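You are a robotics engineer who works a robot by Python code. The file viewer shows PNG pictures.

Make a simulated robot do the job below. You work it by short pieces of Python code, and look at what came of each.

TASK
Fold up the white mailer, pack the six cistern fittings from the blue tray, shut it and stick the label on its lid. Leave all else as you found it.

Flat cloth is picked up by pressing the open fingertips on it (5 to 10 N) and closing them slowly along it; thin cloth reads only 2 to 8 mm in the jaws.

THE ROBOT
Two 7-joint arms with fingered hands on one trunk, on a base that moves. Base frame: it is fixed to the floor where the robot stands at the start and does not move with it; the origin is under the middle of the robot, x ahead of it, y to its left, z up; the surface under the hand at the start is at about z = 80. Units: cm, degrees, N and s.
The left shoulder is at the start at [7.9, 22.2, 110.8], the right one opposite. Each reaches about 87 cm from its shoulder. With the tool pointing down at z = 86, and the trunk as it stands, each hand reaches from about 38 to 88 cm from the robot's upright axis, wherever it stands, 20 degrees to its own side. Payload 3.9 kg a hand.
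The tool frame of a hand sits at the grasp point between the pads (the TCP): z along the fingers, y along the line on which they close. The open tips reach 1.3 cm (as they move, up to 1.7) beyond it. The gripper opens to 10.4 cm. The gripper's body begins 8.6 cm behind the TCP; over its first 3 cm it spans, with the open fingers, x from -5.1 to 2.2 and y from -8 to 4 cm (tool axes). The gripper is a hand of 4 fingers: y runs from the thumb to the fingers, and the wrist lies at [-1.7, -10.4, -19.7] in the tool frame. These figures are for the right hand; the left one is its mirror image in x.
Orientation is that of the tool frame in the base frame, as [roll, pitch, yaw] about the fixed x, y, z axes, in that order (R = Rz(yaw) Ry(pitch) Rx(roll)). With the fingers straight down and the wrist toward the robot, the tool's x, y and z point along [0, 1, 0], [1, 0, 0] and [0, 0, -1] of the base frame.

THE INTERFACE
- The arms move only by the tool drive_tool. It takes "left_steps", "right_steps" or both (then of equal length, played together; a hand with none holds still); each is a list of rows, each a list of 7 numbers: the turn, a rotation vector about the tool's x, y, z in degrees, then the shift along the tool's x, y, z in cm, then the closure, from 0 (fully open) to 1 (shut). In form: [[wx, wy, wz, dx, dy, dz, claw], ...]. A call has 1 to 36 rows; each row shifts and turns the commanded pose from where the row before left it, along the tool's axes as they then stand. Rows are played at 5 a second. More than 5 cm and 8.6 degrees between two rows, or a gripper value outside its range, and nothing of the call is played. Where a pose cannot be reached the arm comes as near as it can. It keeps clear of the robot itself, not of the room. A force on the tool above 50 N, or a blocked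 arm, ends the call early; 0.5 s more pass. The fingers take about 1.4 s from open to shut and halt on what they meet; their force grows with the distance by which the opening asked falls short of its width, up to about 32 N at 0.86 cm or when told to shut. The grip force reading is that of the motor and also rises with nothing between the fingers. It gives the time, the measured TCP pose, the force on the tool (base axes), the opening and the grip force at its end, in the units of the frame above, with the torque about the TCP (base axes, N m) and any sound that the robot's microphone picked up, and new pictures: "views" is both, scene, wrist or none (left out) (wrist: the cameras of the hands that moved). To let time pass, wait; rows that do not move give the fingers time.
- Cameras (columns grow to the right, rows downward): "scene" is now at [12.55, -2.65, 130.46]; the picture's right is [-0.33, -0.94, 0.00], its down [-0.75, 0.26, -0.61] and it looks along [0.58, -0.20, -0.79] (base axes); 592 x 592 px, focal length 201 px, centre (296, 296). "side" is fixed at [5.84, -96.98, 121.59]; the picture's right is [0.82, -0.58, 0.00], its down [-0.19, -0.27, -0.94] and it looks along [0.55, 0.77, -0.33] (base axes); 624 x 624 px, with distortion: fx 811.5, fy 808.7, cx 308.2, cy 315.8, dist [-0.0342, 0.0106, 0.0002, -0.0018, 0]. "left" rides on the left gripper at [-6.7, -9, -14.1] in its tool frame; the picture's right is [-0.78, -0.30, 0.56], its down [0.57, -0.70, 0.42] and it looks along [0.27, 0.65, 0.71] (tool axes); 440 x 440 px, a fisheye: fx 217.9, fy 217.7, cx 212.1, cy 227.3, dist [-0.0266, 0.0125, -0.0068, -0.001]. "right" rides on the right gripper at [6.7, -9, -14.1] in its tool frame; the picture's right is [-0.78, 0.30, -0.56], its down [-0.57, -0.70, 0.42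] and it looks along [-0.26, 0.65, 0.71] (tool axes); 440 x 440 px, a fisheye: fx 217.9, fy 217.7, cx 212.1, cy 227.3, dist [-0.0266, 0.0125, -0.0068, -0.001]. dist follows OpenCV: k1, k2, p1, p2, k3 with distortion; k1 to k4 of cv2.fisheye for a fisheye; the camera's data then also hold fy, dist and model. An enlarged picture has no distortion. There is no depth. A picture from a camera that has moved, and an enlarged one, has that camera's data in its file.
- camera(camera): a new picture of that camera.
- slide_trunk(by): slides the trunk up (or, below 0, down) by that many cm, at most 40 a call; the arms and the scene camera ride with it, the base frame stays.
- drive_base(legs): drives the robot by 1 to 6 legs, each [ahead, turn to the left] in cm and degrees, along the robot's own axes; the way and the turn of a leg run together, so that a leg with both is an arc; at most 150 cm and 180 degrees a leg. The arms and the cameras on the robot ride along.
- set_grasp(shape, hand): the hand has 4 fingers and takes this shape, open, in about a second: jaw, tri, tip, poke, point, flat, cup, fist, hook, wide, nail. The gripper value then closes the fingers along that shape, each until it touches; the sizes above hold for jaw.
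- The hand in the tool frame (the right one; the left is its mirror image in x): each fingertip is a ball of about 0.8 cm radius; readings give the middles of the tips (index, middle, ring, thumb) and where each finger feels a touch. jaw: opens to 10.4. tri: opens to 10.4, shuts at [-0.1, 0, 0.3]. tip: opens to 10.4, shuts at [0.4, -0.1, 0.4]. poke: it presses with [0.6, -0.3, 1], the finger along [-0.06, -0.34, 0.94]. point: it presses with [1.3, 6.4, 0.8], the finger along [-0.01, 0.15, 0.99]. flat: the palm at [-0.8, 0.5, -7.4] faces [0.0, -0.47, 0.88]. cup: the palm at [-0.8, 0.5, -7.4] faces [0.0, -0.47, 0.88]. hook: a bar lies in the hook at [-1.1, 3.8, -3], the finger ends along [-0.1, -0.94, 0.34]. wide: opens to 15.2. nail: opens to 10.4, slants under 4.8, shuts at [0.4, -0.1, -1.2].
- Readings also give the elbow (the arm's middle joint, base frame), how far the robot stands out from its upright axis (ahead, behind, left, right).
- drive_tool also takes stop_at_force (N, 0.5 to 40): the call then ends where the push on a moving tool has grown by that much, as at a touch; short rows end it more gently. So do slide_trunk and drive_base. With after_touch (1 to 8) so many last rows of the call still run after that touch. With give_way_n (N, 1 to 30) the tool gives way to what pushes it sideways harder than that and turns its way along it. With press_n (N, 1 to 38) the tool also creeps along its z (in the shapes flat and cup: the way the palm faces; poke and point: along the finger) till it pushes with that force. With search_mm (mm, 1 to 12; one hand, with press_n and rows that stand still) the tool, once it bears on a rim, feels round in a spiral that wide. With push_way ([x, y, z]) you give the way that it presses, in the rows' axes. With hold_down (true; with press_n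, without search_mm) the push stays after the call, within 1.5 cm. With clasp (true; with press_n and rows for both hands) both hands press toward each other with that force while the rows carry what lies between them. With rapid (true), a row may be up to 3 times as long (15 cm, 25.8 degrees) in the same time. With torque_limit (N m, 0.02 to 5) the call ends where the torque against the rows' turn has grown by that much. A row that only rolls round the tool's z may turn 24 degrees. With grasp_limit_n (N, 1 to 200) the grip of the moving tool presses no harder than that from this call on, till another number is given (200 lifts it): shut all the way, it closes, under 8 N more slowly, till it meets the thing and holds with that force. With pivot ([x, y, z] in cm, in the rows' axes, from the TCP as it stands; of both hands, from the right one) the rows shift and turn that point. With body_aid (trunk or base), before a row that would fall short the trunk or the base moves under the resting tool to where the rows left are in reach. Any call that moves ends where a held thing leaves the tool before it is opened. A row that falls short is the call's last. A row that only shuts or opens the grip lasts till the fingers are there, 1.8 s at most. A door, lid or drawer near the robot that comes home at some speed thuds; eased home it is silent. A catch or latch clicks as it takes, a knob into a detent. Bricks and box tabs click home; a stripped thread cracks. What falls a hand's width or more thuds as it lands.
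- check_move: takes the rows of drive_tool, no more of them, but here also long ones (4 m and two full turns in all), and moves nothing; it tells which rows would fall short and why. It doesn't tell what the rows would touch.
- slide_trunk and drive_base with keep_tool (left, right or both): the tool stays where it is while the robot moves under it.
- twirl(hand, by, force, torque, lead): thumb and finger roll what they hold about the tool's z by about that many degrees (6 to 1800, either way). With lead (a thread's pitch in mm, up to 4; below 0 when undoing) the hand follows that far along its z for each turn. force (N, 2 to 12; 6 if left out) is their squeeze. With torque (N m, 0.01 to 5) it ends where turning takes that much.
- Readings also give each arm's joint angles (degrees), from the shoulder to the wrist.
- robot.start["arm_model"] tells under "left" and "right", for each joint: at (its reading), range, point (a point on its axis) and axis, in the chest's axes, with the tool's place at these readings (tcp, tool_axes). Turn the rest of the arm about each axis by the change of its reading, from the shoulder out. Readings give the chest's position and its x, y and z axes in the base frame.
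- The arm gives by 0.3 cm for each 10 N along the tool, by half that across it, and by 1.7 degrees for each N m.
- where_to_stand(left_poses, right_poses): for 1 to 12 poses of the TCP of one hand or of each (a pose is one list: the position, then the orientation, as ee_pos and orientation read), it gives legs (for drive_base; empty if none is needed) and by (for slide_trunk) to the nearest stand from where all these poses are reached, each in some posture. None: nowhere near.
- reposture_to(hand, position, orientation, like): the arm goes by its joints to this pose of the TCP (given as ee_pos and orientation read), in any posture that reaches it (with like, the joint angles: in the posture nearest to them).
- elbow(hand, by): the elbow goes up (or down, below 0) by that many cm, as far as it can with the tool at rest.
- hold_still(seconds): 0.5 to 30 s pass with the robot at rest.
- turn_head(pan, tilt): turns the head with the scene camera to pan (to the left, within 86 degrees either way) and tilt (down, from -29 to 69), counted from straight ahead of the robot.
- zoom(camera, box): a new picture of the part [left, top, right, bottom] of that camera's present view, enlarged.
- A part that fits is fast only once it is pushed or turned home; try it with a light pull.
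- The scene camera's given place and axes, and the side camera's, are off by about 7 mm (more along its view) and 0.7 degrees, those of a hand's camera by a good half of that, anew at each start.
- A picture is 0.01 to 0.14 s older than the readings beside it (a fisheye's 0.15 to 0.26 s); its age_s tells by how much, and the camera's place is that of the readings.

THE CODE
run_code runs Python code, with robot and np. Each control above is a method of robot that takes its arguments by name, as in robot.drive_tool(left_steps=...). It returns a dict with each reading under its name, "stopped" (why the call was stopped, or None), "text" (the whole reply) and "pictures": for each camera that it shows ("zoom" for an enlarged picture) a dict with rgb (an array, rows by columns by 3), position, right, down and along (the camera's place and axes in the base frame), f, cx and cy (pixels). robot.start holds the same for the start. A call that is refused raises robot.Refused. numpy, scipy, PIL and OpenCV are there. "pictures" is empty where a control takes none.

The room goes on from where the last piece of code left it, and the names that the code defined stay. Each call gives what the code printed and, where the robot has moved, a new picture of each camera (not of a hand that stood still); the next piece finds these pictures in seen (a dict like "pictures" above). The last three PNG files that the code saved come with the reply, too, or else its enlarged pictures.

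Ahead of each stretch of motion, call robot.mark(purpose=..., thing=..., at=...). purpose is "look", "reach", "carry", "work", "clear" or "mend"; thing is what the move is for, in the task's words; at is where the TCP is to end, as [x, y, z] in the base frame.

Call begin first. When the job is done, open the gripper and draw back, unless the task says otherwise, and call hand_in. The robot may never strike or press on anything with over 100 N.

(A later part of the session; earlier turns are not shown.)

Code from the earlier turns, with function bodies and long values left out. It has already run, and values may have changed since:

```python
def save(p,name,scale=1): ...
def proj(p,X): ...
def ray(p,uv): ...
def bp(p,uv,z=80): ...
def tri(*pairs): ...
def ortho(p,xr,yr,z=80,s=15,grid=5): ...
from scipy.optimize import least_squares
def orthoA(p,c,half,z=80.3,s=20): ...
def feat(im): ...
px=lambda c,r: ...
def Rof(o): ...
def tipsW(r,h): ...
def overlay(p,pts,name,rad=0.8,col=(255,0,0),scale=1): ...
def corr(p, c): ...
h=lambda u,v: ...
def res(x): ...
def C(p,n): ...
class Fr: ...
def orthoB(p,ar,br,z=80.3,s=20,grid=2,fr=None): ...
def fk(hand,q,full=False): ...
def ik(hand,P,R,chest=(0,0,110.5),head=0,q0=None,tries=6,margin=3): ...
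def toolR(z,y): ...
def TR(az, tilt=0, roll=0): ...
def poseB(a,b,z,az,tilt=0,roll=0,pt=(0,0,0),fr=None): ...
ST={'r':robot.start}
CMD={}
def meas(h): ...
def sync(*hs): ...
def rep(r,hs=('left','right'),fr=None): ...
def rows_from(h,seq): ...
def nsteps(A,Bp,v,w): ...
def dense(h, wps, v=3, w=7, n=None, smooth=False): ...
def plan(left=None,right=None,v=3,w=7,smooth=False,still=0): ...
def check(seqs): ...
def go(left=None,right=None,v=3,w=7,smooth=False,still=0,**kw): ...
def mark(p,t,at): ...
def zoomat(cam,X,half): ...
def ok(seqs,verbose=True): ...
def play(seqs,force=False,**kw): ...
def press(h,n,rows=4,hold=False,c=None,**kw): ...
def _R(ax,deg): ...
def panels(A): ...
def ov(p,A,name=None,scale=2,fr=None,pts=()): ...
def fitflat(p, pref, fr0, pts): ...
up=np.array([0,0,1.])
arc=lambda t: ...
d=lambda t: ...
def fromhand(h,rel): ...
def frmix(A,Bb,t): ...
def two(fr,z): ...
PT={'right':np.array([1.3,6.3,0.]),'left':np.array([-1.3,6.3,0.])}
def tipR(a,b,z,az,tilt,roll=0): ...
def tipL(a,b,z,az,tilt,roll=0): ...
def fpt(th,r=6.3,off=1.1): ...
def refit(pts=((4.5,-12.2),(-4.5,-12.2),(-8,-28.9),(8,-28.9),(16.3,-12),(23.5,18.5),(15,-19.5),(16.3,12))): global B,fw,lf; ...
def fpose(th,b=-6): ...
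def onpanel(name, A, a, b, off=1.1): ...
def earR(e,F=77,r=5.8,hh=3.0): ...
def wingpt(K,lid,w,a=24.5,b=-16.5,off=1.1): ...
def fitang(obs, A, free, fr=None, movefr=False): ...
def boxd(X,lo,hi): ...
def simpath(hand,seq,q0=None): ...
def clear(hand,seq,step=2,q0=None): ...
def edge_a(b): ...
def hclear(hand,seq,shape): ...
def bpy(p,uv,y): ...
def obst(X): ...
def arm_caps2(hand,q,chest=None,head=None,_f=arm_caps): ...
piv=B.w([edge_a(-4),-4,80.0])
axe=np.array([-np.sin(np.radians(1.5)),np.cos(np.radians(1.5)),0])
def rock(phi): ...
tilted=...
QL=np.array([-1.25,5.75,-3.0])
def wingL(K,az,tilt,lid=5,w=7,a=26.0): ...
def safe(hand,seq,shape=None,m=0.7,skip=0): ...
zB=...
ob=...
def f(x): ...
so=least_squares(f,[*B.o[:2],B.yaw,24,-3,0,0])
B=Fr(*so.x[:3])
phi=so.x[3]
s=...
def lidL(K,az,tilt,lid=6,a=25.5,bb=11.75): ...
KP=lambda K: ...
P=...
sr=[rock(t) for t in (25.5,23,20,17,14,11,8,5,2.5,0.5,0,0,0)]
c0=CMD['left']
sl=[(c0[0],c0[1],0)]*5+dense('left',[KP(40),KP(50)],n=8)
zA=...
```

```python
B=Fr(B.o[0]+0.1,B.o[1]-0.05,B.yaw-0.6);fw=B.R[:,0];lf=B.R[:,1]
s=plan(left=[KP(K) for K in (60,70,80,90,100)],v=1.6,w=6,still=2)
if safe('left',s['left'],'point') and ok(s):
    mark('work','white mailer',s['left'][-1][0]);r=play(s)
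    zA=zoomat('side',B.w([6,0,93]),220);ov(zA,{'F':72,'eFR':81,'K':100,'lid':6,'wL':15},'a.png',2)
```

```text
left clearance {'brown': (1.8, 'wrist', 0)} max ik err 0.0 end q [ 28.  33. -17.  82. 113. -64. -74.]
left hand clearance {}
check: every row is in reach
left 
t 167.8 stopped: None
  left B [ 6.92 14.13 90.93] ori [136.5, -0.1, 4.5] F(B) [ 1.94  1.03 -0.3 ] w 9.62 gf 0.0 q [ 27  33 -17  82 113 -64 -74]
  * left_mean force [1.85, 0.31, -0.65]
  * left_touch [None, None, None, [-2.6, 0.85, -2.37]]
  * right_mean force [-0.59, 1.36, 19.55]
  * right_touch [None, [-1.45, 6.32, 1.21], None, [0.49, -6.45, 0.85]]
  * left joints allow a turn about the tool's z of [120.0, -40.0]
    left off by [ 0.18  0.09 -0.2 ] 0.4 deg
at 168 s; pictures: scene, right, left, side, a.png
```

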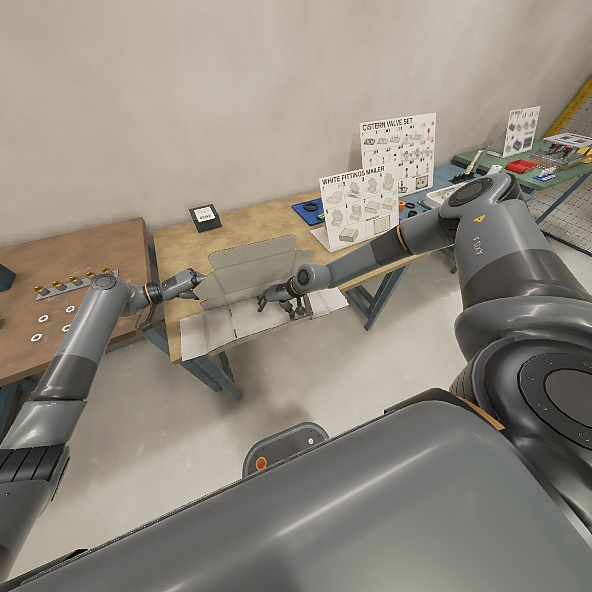

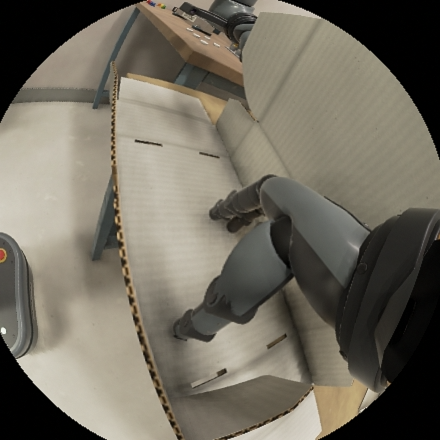

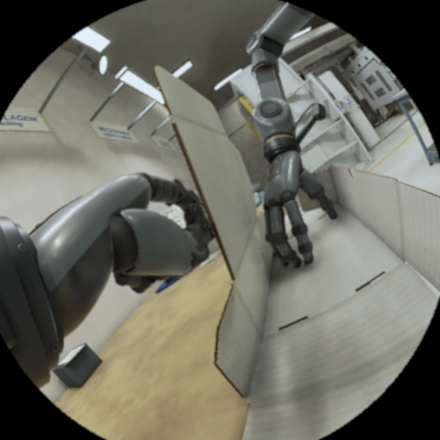

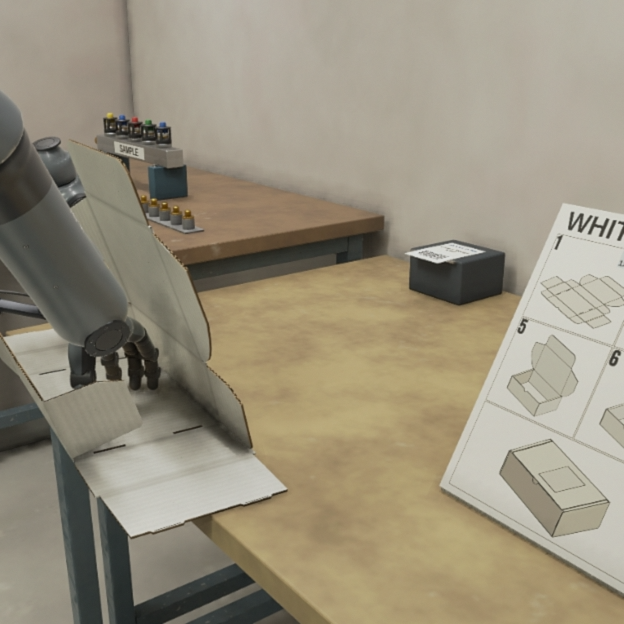

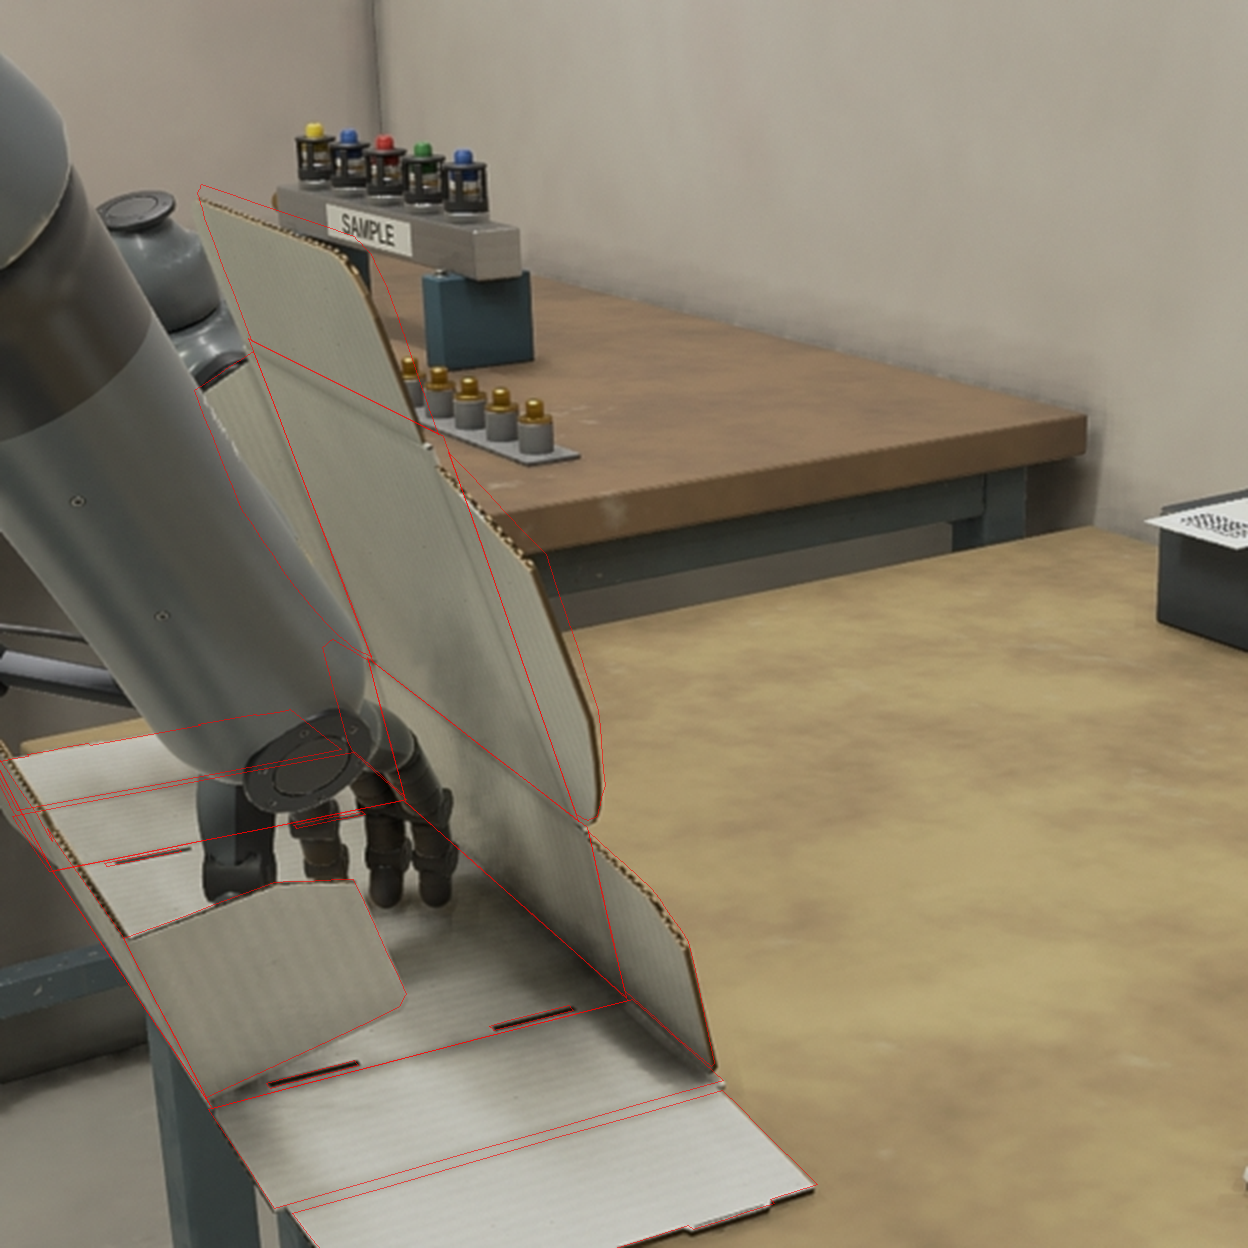

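```python
low=tipL(25,9.6,87.4,-50,32)
s=plan(left=[KP(K) for K in (85,70,55,42)]+[low],v=2.6,w=7,still=2)
if safe('left',s['left'],'point') and ok(s):
    mark('work','white mailer',low[0]);r=play(s)
    zA=zoomat('side',B.w([12,0,86]),200);ov(zA,{'F':72,'eFR':81,'K':33,'lid':0,'wL':10},'a.png',2)
    sync('right');P,R=CMD['right']
    hR=poseB(3.6,-25.3,81.9,25,1)
    s=plan(right=[(P+up*2,R,0.0),(P+up*7.5-lf*1+fw*0.5,TR(B.yaw+42,1),0.3),(*poseB(1,-12,92,35,1),0.5),(*poseB(3,-22.5,89,27,1),0.6),(*hR,0.6)],v=2.8,w=7,smooth=True)
    print(safe('right',s['right']),ok(s))
```

```text
left clearance {'brown': (1.5, 'wrist', 6)} max ik err 0.0 end q [ 43.  23. -27.  56.  92. -34. -59.]
left hand clearance {}
check: every row is in reach
left 
t 173.5 stopped: None
  left B [22.66 14.55 83.9 ] ori [147.8, 0.1, 36.2] F(B) [ 0.79  0.15 -0.5 ] w 9.62 gf 0.1 q [ 44  24 -29  56  94 -33 -59]
  * left_mean force [0.62, 0.06, -0.42]
  * right_mean force [0.77, 2.41, 19.27]
  * right_touch [None, [-1.5, 6.31, 1.27], None, [0.43, -6.3, 0.76]]
  * left joints allow a turn about the tool's z of [20.0, 0.0]
    left off by [ 0.1   0.02 -0.16] 0.2 deg
right clearance {} max ik err 0.0 end q [  70.   79. -113.   88.  -23.    9.  117.]
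check: every row is in reach
right 
True True
at 176 s; pictures: scene, left, side, a.png
```

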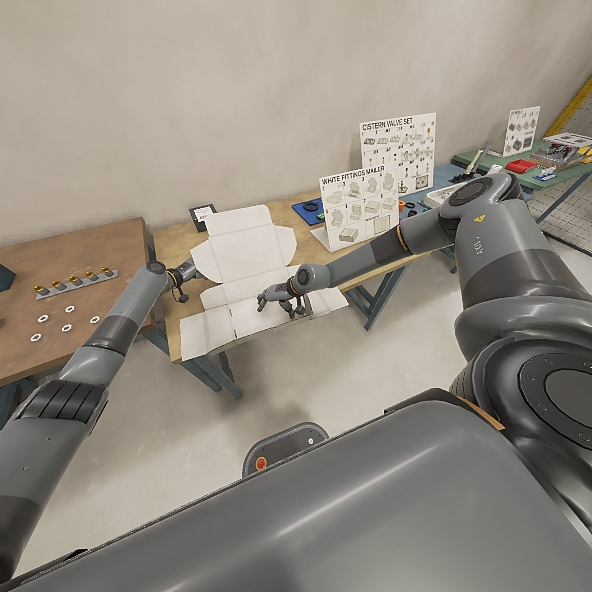

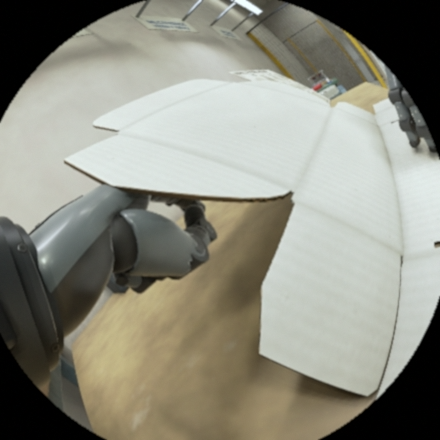

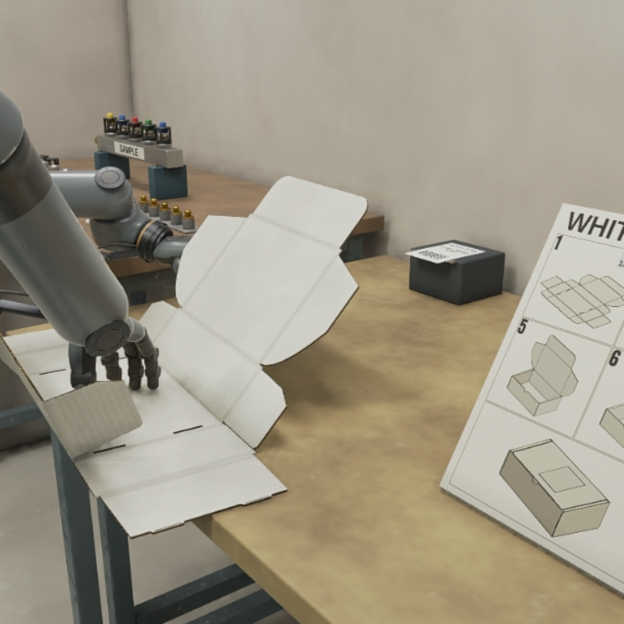

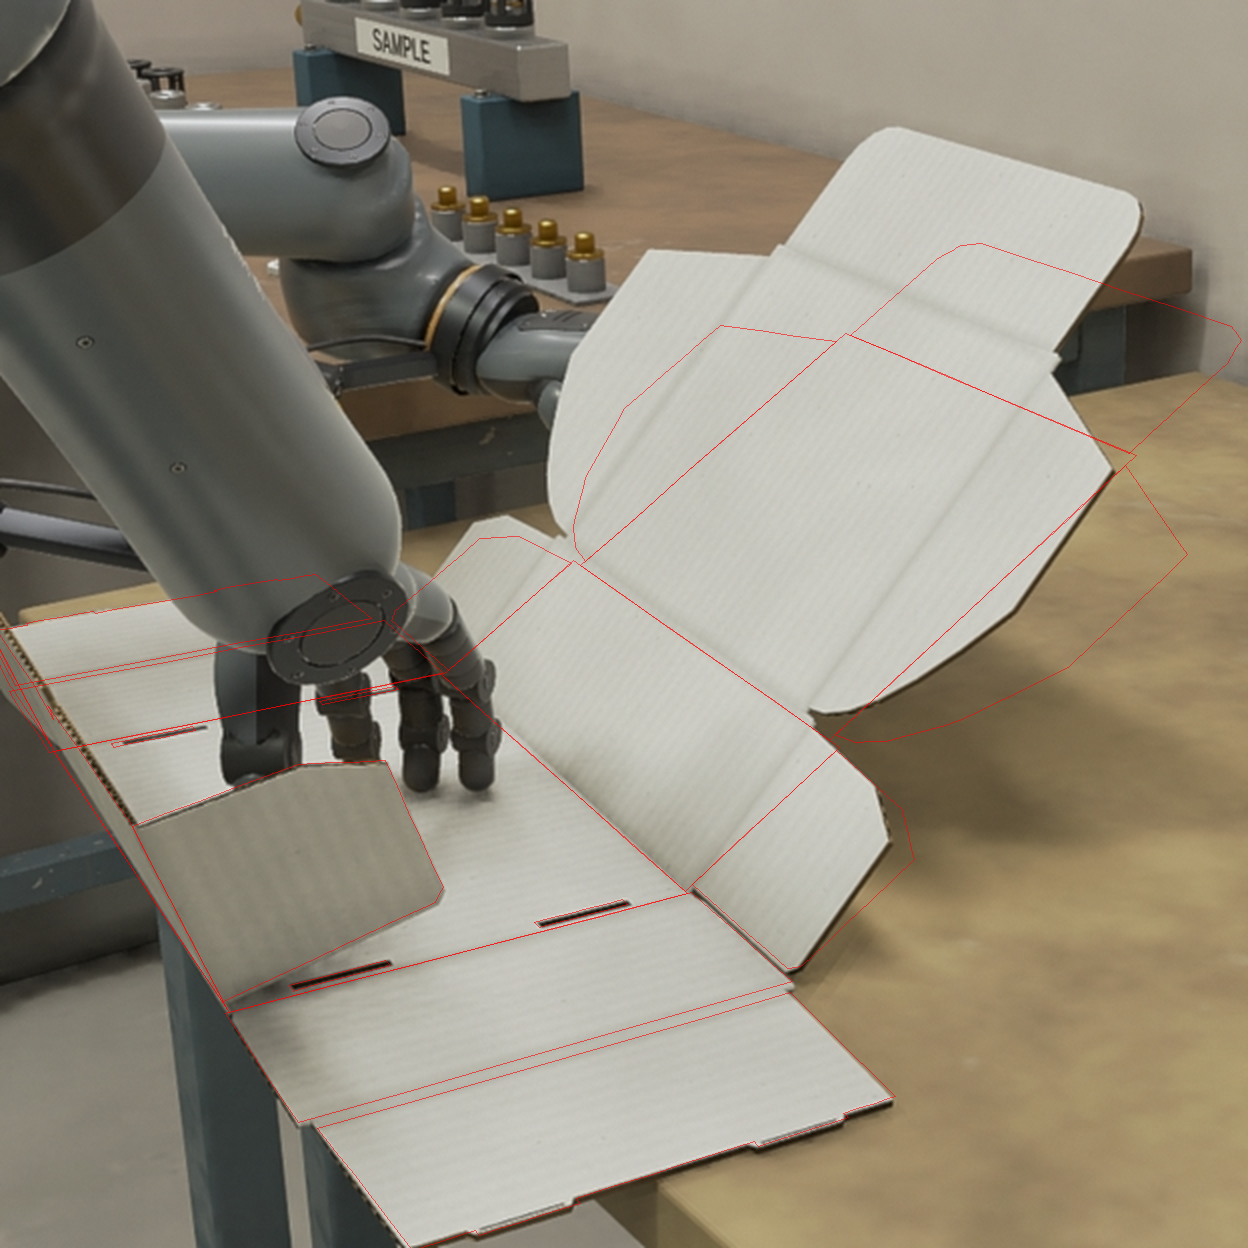

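```python
s['right']=[(P+up*0.3,R,0),(P+up*0.8,R,0)]+s['right']
mark('reach','white mailer',hR[0])
r=play(s)
ov(zoomat('scene',B.w([4,-3,83]),75),{'F':72,'eFR':81,'K':47,'lid':0,'wL':10},'a.png',2)
print(B.l(tipsW(r,'right')))
```

```text
t 180.0 stopped: None
  right B [  3.57 -25.56  81.49] ori [-179.5, -0.1, 111.2] F(B) [-0.78 -0.25 13.2 ] w 4.19 gf 0.0 q [  71   78 -115   86  -25   10  119]
  * right_touch [[1.38, 2.78, 1.22], [-1.06, 2.69, 1.21], None, [0.37, -3.38, 1.36]]
  * right joints allow a turn about the tool's z of [20.0, -100.0]
    right off by [-0.03 -0.26 -0.41] 1.5 deg
[[  5.66 -23.55  81.19]
 [  6.68 -25.31  81.11]
 [  7.6  -27.22  81.39]
 [  0.81 -26.84  81.27]]
at 180 s; pictures: scene, right, side, a.png
```

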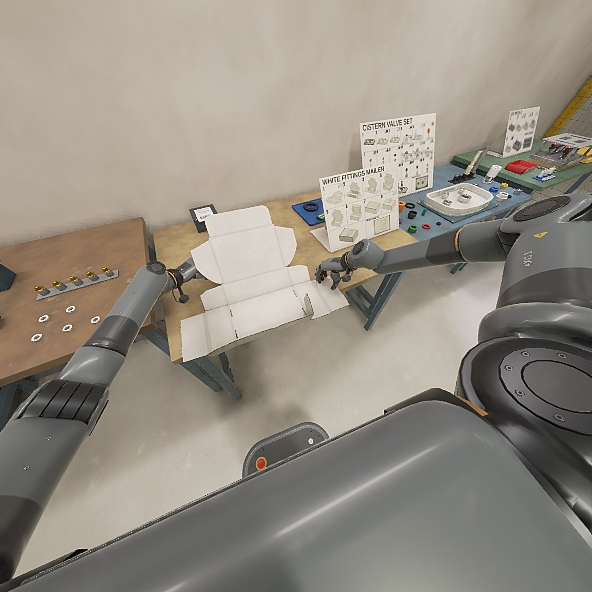

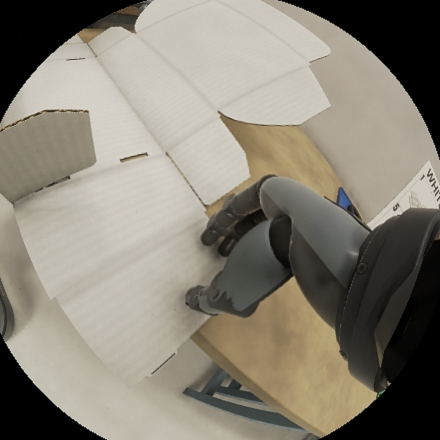

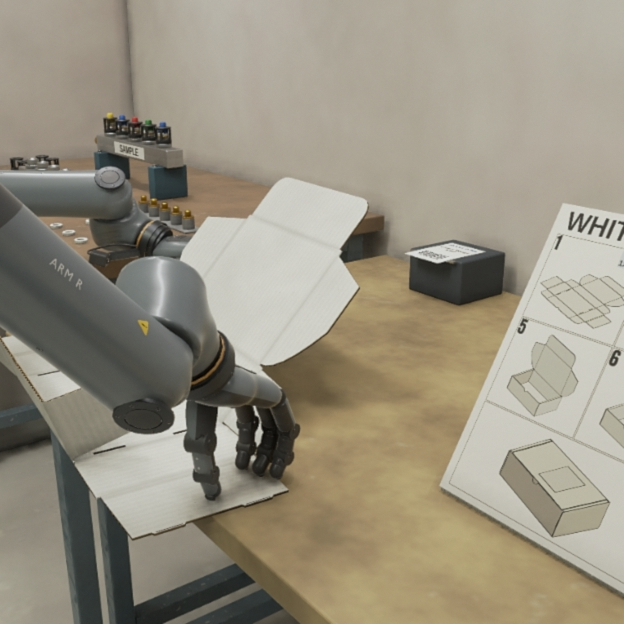

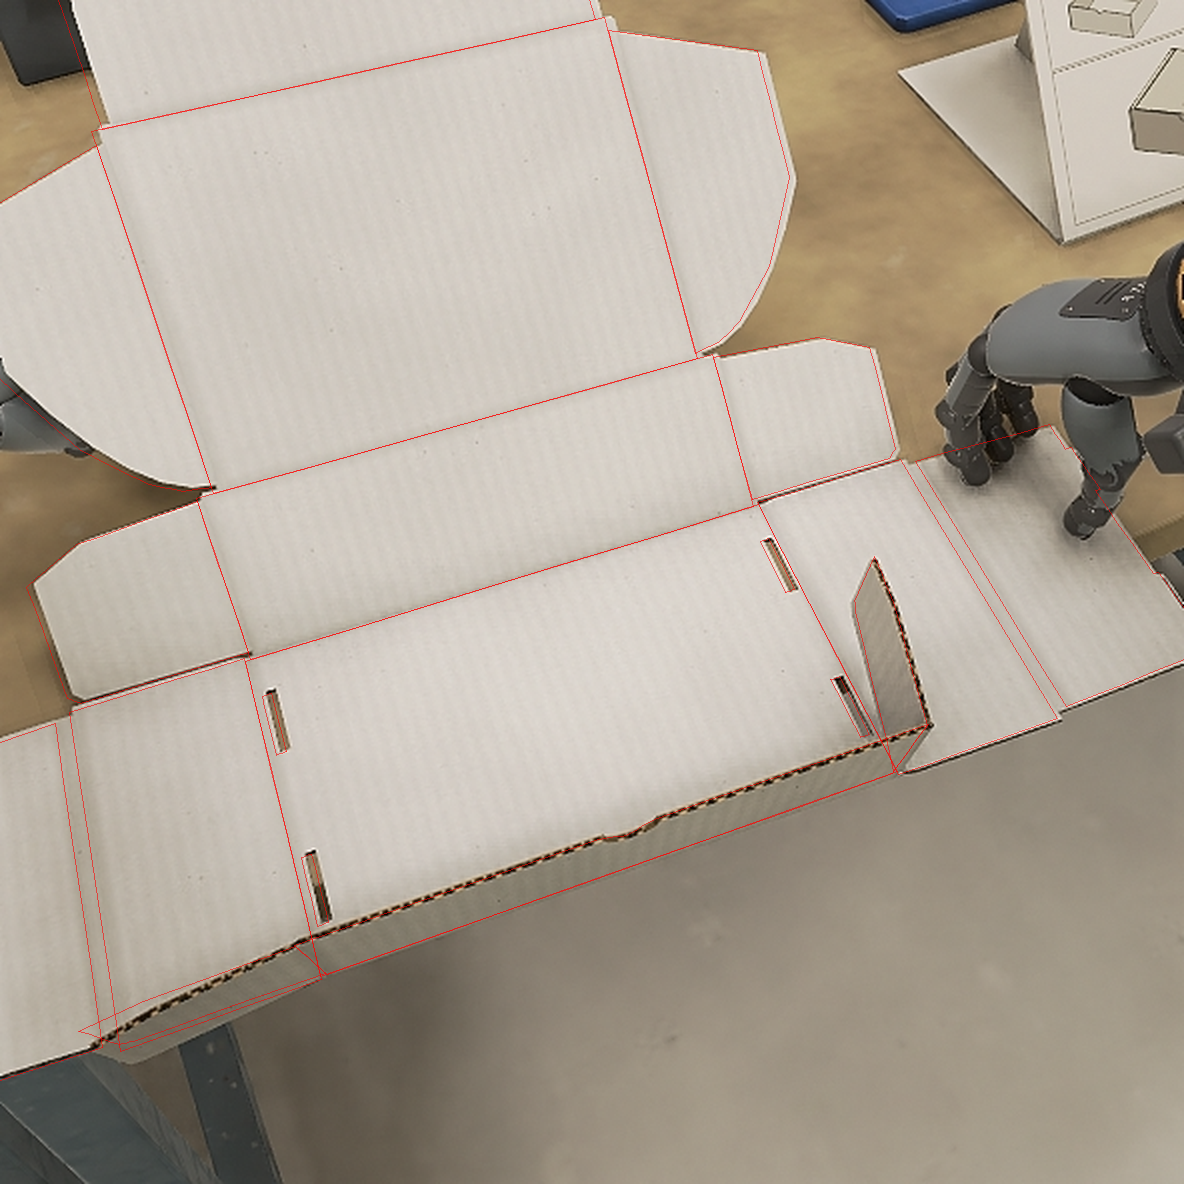

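```python
mark('work','white mailer',KP(138)[0])
press('right',28,4,hold=True)
s=plan(left=[KP(K) for K in (42,55,70,85,100,112,122)],v=2.4,w=7)
if safe('left',s['left'],'point') and ok(s):
    r=play(s)
    zA=zoomat('side',B.w([2,-3,90]),200);ov(zA,{'F':72,'eFR':81,'K':122,'lid':8,'wL':15},'a.png',2)
    zB=zoomat('left',B.w([3,10,84]),150);ov(zB,{'F':72,'eFR':81,'K':122,'lid':8,'wL':15},'b.png',2.5)
```

```text
t 181.3 stopped: None
  right B [  3.61 -25.55  81.47] ori [-179.7, -0.2, 111.1] F(B) [-5.5  -0.17 26.8 ] w 4.26 gf 0.1 q [  70   78 -114   85  -24   10  118]
  * left_mean force [0.11, -0.15, -0.17]
  * right_mean force [-3.43, 0.1, 24.04]
  * right_still pressing with 28
  * right_touch [[1.3, 2.8, 1.22], [-1.13, 2.64, 1.18], None, [0.41, -3.44, 1.28]]
  * right joints allow a turn about the tool's z of [190.0, -90.0]
left clearance {'brown': (1.5, 'wrist', 0)} max ik err 0.0 end q [ 20.  42. -22. 101. 105. -58. -62.]
left hand clearance {}
check: every row is in reach
left 
t 184.7 stopped: None
  left B [ 1.1  14.95 89.89] ori [146.7, -0.1, 4.5] F(B) [-0.03  0.5   1.2 ] w 9.62 gf 0.0 q [ 21  43 -23 101 106 -57 -62]
  * left_touch [None, None, None, [-2.62, 0.84, -2.07]]
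  * right_still pressing with 28
  * right_touch [[1.4, 3.18, 1.26], [-1.0, 2.71, 1.3], None, [0.42, -3.47, 1.29]]
  * left joints allow a turn about the tool's z of [140.0, -160.0]
    left off by [-0.07 -0.11 -0.07] 0.3 deg
at 185 s; pictures: scene, left, side, a.png, b.png
```

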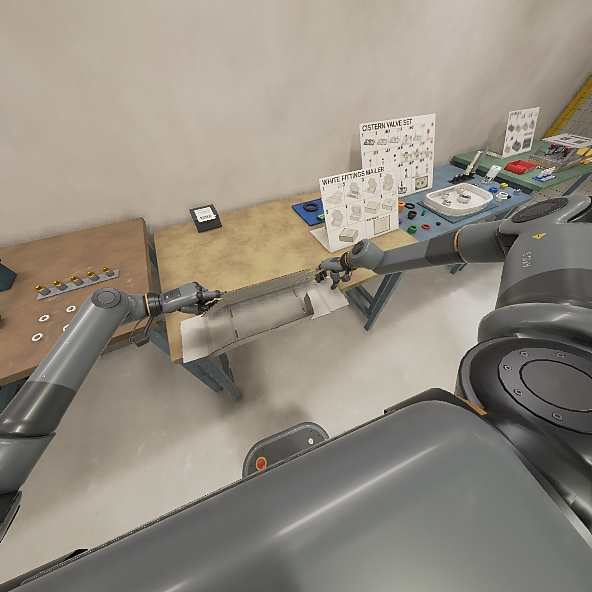

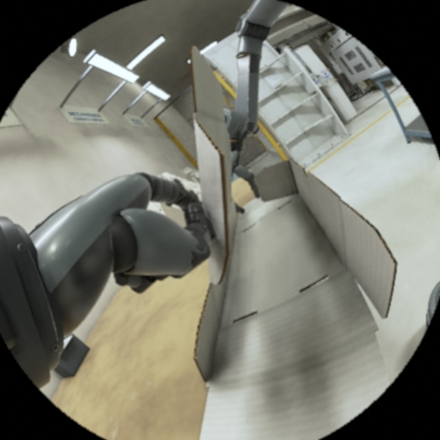

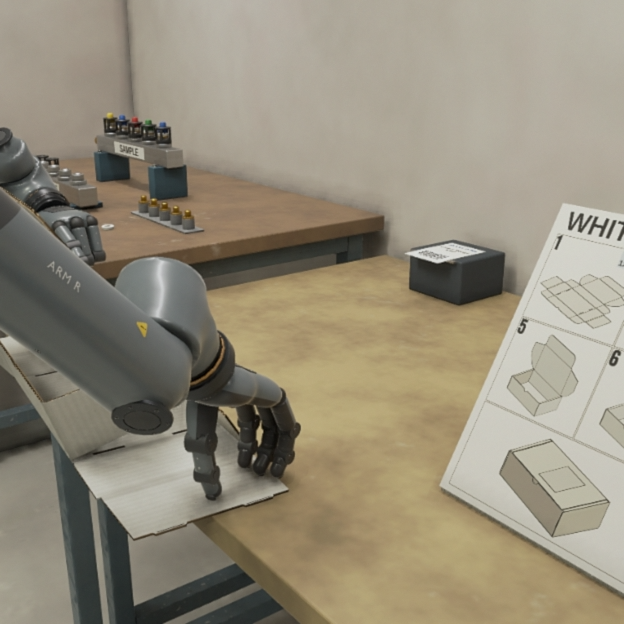

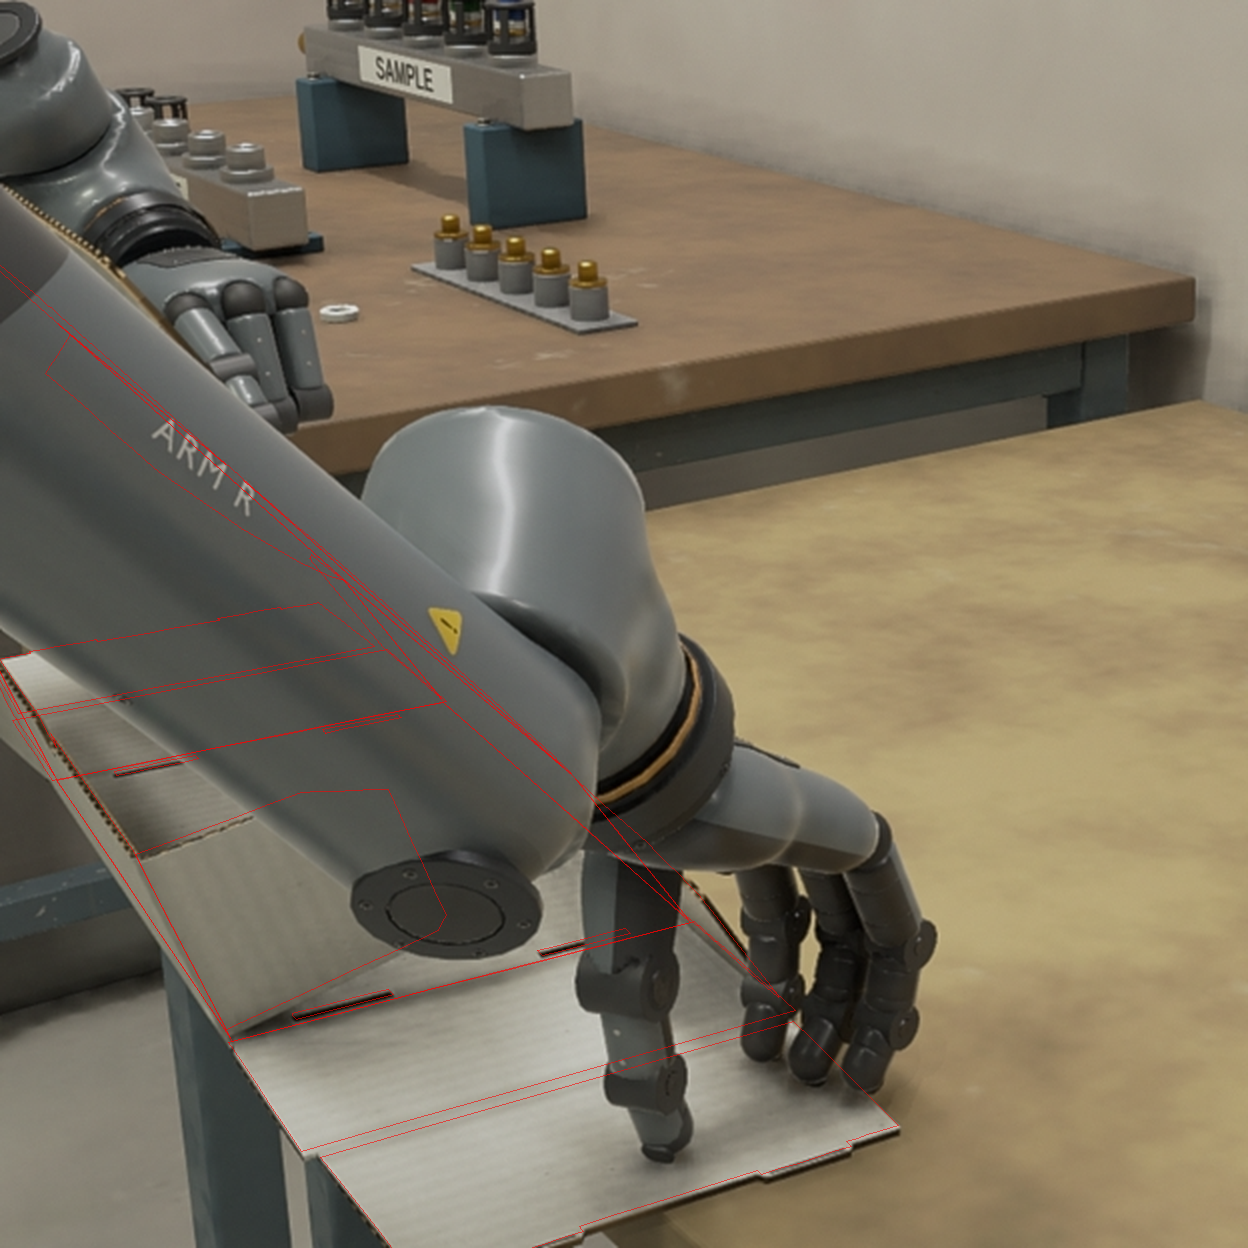

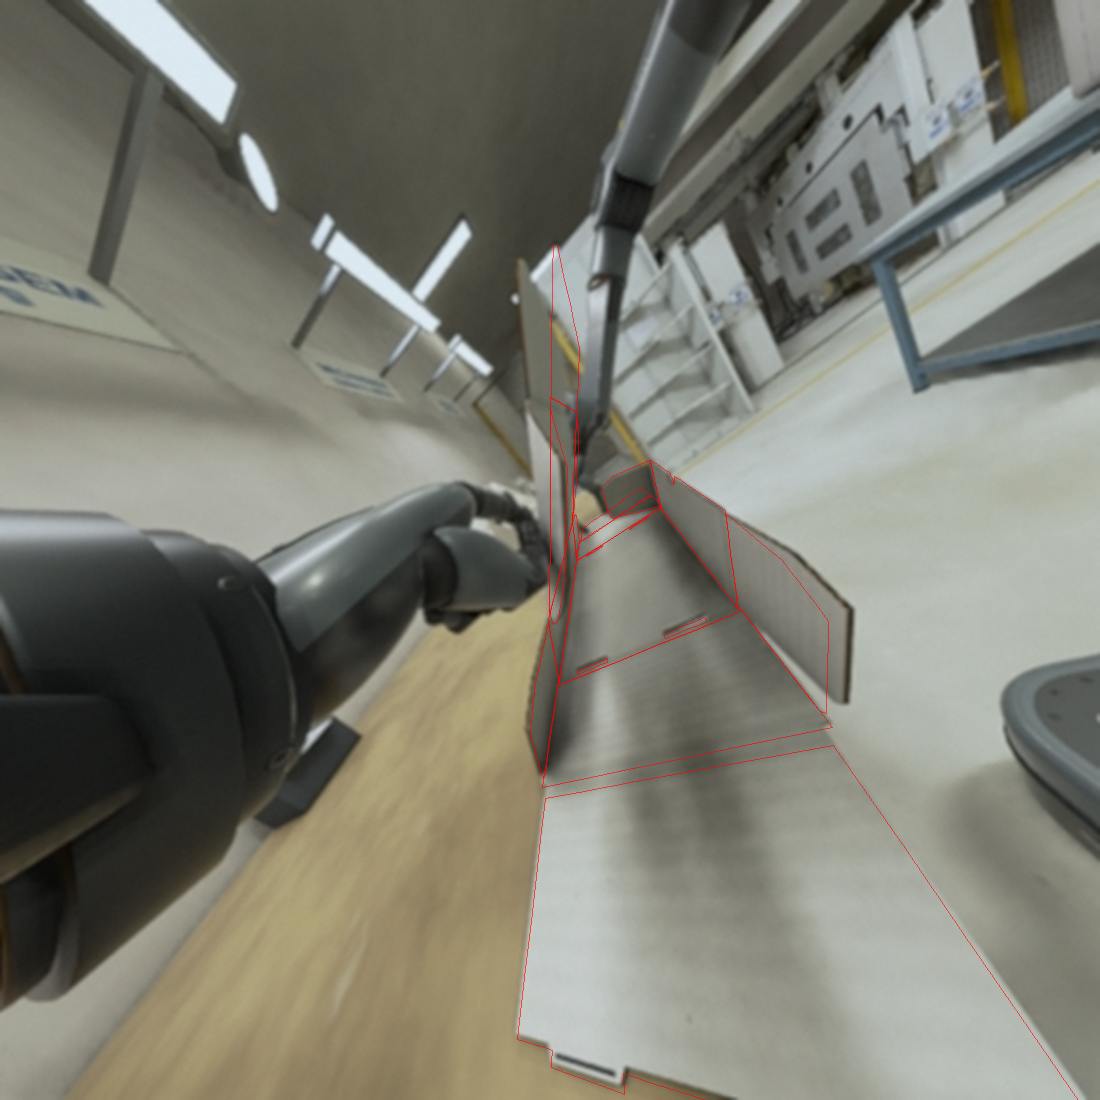

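```python
def lidtip(K,a,az,tilt,lid=4,b=9.3): return tipL(*onpanel('lid',{'K':K,'lid':lid},a,b,1.15),az,tilt)
s=plan(left=[lidtip(126,22.5,-79,22,6),lidtip(131,19.5,-76,12),lidtip(135,18,-75,7),lidtip(139,17.8,-75,6)],v=1.0,w=6,still=3)
if safe('left',s['left'],'point') and ok(s):
    mark('work','white mailer',s['left'][-1][0]);r=play(s)
    for i in range(2):
        r=robot.hold_still(seconds=1.2);print(np.array(r['left_mean force'])@B.R)
    zB=zoomat('left',B.w([3,10,84]),130);ov(zB,{'F':72,'eFR':81,'K':138,'lid':4,'wL':0},'b.png',2.5)
```

```text
left clearance {} max ik err 0.0 end q [ 31.  47. -38. 106.  76. -59. -29.]
left hand clearance {}
check: every row is in reach
left 
t 186.8 stopped: None
  left B [ 1.66 15.74 86.58] ori [173.4, 0.1, 11.5] F(B) [ 0.49 -1.27  2.  ] w 0.0 gf 0.1 q [ 31  48 -40 106  77 -57 -29]
  * left_mean force [0.14, -0.5, 2.21]
  * left_touch [[-1.69, 6.21, 0.47], None, None, None]
  * right_mean force [-1.43, 1.48, 26.7]
  * right_still pressing with 28
  * right_touch [[1.4, 3.07, 1.31], [-1.14, 2.85, 1.28], None, [0.38, -3.6, 1.3]]
  * left joints allow a turn about the tool's z of [160.0, -140.0]
    left off by [ 0.1   0.05 -0.01] 0.7 deg
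[ 0.74 -0.71  1.98]
[ 1.14 -0.23  1.74]
at 189 s; pictures: scene, right, left, side, b.png
```

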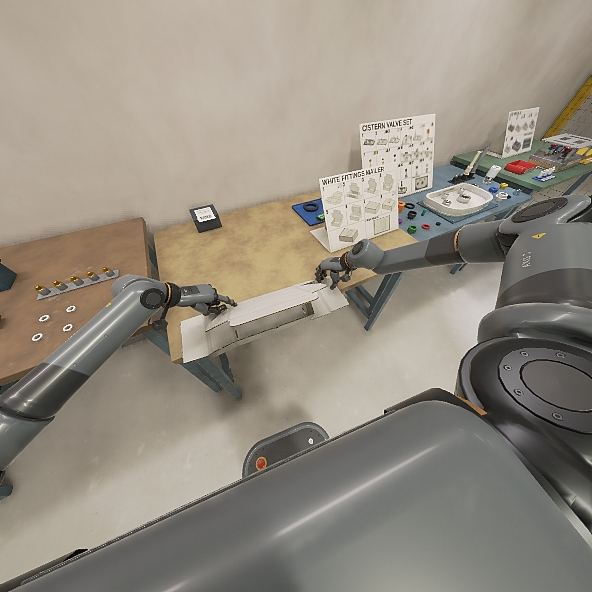

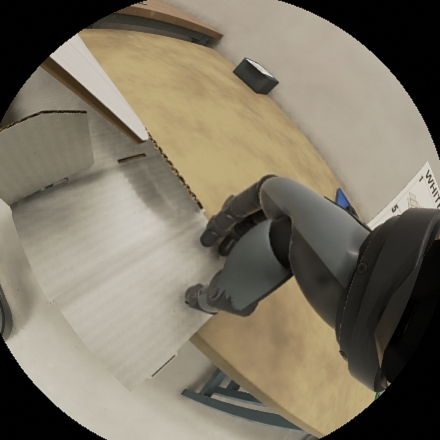

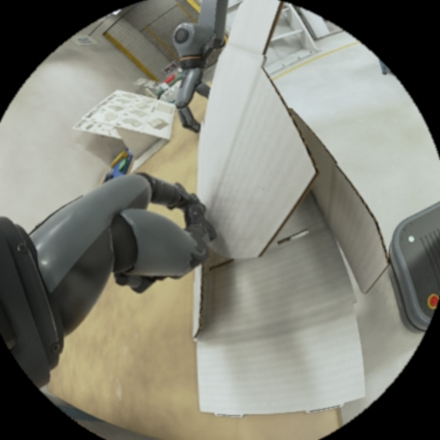

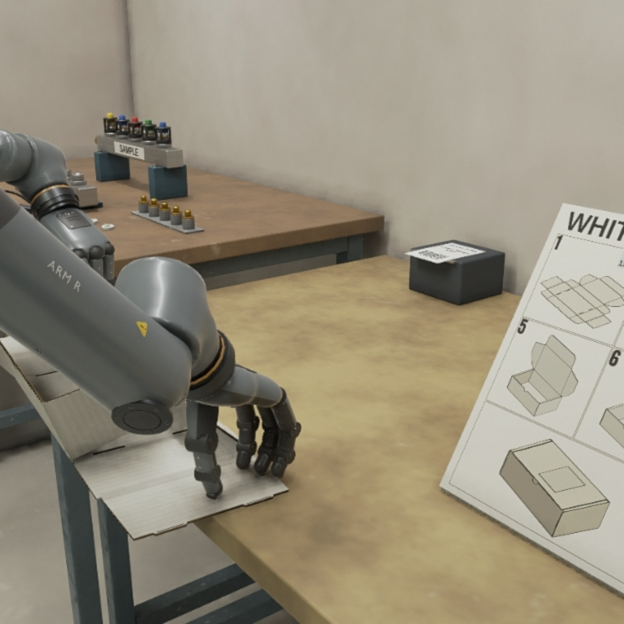

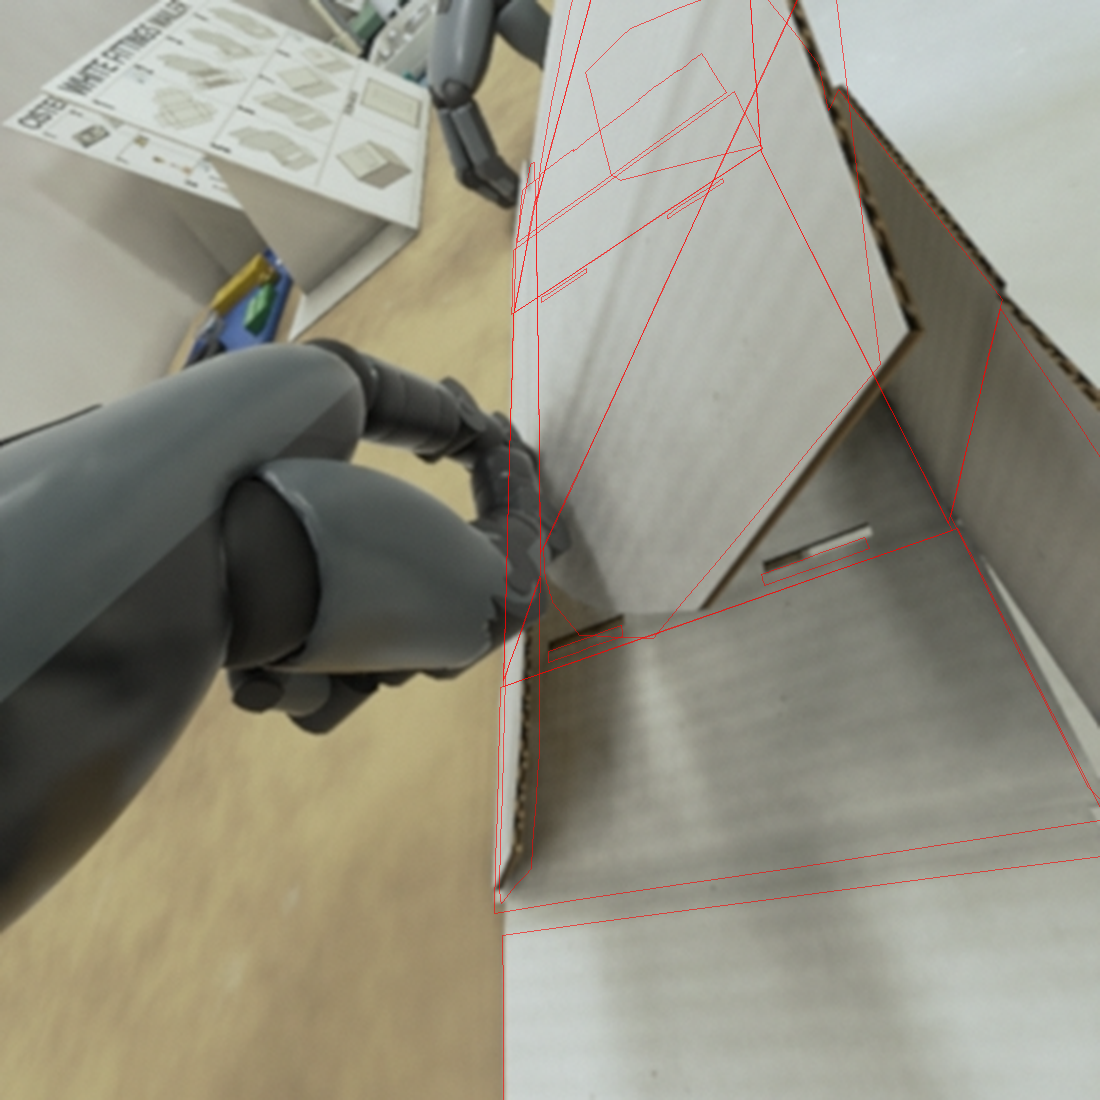

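```python
def ktip(K,a,az=-75,tilt=5,b=9.3): return tipL(*onpanel('K',{'K':K},a,b,1.15),az,tilt)
s=plan(left=[ktip(141,16.6),ktip(146,15.8),ktip(154,15.5)],v=0.45,w=6)
mark('work','white mailer',s['left'][-1][0]);r=play(s,stop_at_force=7);print(B.l(tipsW(r,'left')[0]))
zB=zoomat('left',B.w([3,10,84]),130);ov(zB,{'F':72,'eFR':81,'K':146,'lid':0,'wL':0},'b.png',2.5)
zC=zoomat('right',B.w([3,-12,85]),110);ov(zC,{'F':72,'eFR':81,'K':146,'lid':0,'wL':0},'c.png',2.5)
```

```text
t 191.1 stopped: stopped in row 7 (left hand): the force on the tool changed by as much as was asked; the commanded pose now lies on the row's line, as far along as the tool got
  left B [ 2.61 15.55 85.42] ori [173.6, -0.1, 11.3] F(B) [ 2.21 -0.05  3.3 ] w 9.59 gf 0.0 q [ 33  46 -41 102  77 -57 -32]
  * left_touch [[-1.73, 6.47, 0.46], None, None, None]
  * right_still pressing with 28
  * right_touch [[1.42, 2.98, 1.2], [-1.22, 2.47, 1.23], None, [0.45, -3.22, 1.21]]
  * left joints allow a turn about the tool's z of [160.0, -150.0]
  * stopped in row 7 (left hand) the force on the tool changed by as much as was asked; the commanded pose now lies on the row's line, as far along as the tool got
    left off by [ 0.46 -0.15  1.57] 1.4 deg
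[ 3.02  9.31 86.12]
at 191 s; pictures: scene, left, side, b.png, c.png
```

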